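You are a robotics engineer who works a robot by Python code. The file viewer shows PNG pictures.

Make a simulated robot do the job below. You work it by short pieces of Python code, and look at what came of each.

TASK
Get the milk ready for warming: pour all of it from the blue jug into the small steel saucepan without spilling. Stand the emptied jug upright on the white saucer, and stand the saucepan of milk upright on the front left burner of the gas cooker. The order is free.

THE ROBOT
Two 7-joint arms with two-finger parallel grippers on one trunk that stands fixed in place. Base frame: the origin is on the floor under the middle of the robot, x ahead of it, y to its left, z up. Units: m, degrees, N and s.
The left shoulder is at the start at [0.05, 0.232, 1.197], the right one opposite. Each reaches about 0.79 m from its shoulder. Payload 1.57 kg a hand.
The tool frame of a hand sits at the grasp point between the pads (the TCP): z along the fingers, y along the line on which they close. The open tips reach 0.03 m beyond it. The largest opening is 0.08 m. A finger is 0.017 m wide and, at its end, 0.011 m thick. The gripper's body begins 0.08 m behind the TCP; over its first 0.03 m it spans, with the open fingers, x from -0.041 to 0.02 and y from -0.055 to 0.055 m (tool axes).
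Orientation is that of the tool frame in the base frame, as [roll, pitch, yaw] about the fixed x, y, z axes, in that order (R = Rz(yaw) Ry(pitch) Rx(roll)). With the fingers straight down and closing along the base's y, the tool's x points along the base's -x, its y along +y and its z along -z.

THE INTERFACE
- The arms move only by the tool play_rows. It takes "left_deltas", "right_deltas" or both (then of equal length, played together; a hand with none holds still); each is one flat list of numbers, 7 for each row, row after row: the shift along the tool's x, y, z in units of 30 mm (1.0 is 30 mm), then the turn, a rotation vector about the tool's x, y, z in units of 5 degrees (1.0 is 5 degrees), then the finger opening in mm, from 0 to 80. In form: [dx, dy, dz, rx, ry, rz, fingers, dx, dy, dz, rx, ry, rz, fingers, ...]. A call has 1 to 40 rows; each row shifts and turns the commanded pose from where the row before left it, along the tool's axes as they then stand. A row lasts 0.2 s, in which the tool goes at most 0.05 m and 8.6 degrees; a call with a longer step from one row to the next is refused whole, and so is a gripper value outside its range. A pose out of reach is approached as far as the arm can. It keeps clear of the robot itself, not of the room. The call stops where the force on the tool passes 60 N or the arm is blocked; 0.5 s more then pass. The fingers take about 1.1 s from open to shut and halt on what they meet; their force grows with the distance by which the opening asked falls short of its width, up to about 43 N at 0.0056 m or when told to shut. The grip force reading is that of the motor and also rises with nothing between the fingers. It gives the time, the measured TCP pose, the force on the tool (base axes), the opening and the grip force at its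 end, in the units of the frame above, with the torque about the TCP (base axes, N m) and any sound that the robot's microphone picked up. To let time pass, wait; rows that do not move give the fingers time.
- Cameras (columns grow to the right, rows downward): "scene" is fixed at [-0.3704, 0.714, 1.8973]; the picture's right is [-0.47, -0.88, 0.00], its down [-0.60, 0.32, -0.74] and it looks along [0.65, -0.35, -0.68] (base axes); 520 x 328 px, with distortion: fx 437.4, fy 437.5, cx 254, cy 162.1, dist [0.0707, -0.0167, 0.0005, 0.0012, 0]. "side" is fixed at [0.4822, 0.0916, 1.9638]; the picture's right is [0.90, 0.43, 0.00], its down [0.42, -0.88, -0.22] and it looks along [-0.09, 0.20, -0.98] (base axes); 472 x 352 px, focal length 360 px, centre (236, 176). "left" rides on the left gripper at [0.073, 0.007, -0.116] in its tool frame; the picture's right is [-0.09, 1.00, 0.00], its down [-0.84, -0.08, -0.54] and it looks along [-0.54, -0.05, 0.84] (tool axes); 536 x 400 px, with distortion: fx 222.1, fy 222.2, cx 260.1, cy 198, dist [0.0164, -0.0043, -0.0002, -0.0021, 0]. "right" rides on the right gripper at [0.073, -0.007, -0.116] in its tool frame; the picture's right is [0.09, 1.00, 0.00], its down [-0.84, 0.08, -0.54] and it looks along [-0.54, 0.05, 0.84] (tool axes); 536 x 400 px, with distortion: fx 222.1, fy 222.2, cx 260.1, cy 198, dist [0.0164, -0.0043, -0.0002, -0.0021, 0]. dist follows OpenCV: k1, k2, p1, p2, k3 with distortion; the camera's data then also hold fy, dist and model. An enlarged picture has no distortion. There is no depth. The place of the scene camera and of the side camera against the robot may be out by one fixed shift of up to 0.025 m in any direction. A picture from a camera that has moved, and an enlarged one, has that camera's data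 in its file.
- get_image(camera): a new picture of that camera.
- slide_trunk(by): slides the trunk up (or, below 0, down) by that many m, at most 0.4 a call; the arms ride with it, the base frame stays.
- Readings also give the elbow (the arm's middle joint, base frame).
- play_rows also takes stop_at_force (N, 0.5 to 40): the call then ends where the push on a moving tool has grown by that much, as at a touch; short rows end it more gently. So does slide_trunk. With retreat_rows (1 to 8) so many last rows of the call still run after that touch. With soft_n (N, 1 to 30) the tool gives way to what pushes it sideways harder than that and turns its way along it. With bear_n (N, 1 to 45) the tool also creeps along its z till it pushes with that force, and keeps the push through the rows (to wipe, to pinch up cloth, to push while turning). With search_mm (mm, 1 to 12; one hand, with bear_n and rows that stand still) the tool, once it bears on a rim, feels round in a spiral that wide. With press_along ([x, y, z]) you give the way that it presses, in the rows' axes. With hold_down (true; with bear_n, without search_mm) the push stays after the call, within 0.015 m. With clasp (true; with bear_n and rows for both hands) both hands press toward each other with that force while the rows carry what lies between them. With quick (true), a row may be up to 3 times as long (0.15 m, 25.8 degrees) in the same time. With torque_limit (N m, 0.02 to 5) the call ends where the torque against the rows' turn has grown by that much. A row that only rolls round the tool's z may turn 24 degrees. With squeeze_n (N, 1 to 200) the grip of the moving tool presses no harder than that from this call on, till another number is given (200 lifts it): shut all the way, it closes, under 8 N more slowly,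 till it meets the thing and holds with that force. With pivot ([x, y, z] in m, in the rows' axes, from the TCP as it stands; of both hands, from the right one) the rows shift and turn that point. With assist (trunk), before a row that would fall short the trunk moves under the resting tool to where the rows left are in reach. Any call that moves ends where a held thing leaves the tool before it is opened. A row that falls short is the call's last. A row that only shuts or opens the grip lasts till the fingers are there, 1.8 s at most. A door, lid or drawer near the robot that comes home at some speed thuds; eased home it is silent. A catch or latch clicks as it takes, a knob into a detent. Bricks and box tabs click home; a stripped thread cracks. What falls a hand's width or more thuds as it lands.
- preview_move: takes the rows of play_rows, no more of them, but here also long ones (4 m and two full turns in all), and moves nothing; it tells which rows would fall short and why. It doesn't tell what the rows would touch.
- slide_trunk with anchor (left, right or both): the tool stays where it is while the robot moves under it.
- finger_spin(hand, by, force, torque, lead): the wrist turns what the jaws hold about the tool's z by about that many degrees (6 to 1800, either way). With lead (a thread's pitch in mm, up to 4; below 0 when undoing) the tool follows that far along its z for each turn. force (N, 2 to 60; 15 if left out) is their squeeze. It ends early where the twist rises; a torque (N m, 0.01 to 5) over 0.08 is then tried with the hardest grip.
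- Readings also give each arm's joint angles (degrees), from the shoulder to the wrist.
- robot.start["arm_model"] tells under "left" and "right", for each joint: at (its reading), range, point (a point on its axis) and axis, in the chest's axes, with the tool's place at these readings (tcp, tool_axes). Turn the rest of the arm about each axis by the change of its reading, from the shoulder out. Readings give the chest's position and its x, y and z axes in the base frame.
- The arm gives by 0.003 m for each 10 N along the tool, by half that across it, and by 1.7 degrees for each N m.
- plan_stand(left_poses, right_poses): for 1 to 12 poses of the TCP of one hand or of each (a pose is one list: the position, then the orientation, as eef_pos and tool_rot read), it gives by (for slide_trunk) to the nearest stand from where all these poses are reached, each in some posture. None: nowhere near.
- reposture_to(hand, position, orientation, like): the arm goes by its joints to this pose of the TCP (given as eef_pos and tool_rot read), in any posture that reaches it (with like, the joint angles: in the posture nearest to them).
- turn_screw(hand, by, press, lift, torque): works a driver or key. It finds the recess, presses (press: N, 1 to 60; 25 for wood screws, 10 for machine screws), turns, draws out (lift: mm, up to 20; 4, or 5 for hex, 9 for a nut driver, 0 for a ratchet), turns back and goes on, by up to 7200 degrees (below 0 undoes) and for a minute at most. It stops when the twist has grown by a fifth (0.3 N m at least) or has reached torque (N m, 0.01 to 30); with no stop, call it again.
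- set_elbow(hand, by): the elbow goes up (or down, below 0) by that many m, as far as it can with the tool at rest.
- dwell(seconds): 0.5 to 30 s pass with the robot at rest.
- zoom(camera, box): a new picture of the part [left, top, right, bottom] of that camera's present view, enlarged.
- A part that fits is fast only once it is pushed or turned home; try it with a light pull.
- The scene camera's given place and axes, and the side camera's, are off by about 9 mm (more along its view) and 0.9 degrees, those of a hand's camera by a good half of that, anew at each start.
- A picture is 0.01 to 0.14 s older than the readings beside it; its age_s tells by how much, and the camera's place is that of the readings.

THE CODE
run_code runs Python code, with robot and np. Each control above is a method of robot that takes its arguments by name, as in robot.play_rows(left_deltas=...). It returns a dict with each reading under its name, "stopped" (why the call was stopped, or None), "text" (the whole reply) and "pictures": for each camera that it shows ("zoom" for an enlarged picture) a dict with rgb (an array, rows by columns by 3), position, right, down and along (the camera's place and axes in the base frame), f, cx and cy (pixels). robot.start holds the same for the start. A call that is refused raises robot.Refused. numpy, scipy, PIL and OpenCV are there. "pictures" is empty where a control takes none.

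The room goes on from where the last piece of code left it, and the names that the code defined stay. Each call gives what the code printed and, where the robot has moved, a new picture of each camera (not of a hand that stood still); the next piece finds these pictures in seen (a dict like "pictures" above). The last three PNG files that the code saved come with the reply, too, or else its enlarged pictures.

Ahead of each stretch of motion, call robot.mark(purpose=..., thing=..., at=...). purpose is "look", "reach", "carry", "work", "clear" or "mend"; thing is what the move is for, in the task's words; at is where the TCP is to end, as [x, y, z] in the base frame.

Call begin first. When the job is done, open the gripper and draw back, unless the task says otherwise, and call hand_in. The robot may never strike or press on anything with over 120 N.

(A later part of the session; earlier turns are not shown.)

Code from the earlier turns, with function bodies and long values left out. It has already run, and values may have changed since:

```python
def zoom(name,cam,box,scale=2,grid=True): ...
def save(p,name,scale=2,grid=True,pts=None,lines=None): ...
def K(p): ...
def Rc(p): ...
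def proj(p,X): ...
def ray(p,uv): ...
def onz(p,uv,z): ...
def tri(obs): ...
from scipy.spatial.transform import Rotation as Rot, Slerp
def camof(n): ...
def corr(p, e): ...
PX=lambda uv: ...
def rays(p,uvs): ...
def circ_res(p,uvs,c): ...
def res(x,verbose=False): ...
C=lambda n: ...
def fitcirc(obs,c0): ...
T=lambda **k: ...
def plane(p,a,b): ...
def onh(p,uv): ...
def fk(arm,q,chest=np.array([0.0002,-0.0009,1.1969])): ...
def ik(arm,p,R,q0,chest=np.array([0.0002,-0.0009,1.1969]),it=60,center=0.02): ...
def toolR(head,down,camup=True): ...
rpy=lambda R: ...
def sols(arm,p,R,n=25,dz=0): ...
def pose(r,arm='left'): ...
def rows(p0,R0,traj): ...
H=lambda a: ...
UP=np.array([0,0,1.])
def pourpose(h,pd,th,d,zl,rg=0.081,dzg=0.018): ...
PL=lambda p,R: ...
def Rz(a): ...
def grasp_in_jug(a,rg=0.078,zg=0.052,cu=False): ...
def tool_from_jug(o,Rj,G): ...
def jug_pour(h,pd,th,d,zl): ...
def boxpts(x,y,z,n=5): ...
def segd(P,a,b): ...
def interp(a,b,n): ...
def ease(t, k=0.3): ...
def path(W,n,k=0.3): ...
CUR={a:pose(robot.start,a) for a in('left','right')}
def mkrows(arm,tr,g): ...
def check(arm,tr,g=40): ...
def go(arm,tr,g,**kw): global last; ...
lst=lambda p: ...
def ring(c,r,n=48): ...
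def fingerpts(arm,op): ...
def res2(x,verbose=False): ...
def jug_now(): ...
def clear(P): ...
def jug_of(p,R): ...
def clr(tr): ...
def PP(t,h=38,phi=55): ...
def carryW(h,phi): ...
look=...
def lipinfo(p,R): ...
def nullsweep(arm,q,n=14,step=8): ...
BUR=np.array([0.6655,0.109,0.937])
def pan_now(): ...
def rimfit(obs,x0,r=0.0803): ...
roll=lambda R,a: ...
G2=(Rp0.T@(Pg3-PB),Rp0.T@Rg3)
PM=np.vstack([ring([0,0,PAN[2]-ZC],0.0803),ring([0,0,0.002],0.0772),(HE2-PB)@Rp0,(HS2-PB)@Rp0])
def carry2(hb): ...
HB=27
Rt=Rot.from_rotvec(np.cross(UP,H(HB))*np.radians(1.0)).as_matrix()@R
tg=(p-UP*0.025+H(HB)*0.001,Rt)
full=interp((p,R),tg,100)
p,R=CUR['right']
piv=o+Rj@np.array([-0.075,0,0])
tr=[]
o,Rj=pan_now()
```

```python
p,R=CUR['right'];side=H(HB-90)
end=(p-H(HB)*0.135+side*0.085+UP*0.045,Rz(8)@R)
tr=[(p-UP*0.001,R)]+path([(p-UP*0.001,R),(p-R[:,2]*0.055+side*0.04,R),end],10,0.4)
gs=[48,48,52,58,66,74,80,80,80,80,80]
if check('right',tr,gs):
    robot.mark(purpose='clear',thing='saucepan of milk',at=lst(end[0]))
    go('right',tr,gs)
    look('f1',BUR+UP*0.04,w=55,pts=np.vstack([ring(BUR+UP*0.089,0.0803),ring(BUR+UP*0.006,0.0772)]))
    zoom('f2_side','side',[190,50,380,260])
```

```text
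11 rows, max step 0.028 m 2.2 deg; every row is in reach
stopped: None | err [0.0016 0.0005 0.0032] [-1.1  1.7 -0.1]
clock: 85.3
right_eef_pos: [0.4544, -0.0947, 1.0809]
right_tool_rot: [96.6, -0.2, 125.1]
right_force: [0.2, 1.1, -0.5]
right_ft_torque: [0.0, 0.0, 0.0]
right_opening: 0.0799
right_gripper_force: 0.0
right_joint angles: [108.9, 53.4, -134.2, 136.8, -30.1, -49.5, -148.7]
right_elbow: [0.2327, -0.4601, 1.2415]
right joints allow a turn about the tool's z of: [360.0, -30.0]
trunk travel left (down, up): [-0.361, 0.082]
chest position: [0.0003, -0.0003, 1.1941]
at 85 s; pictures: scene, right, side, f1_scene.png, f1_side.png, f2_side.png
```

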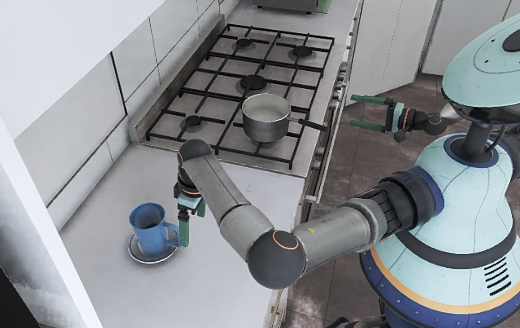

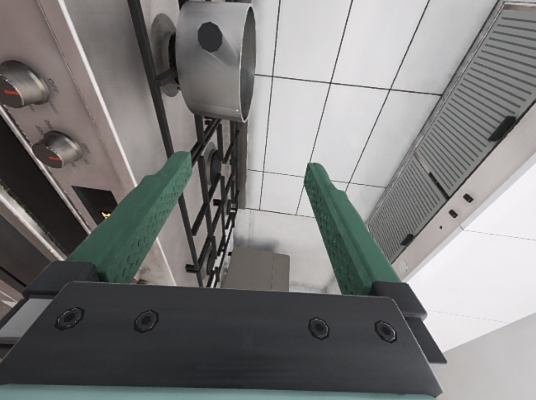

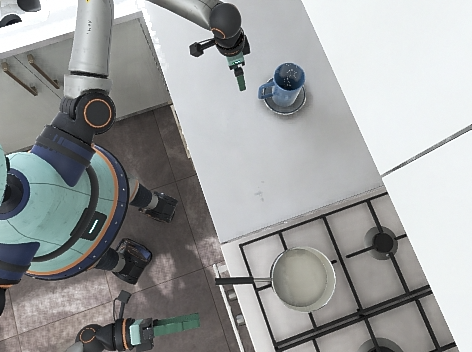

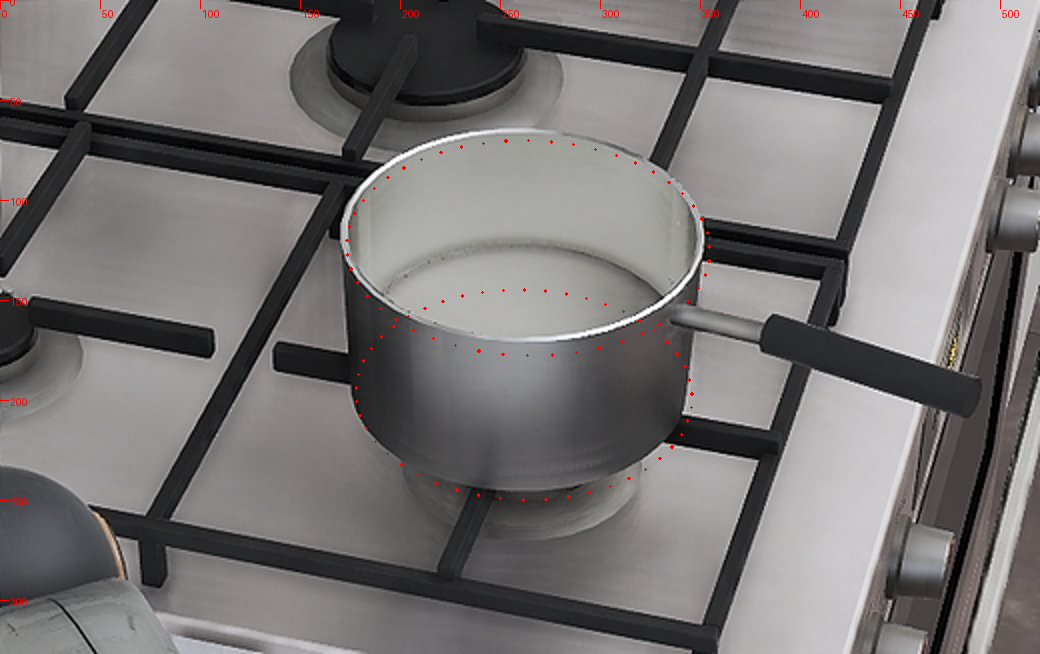

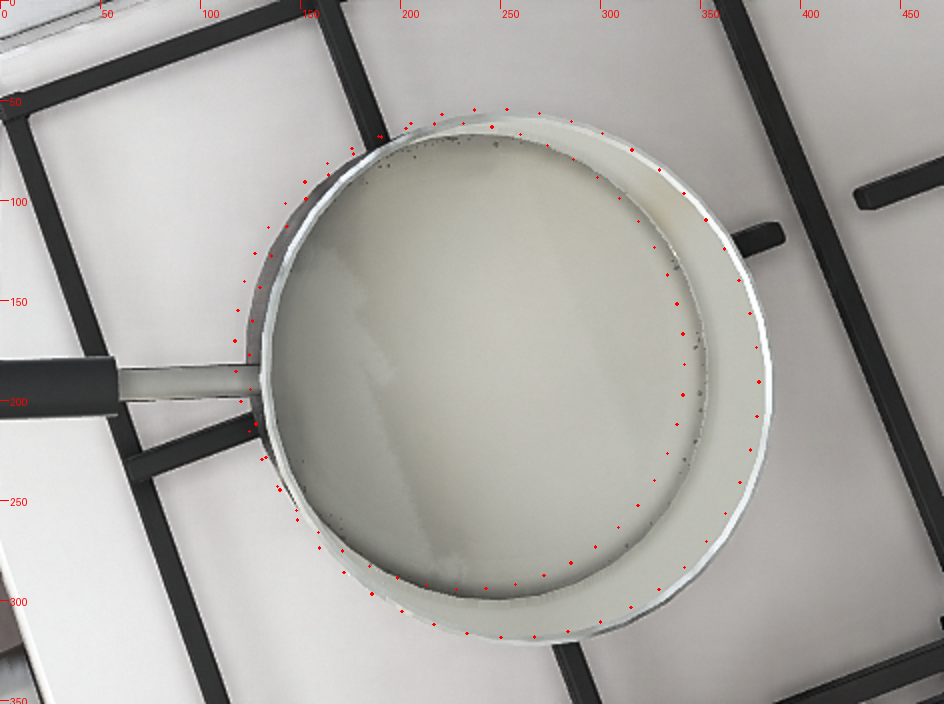

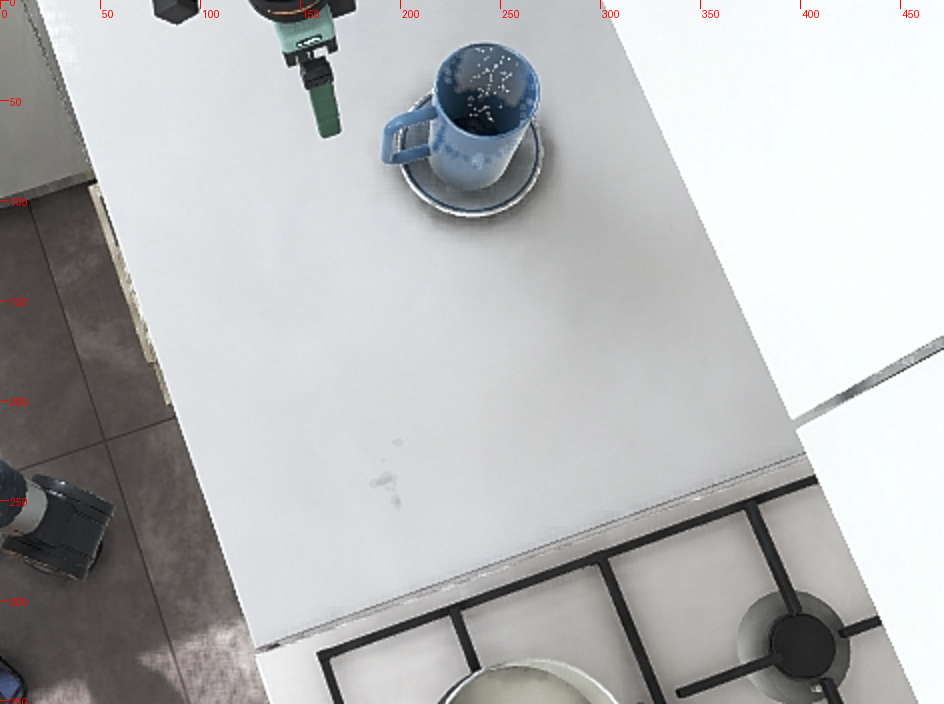

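Request:
hand_in()

```text
Handed in.
```

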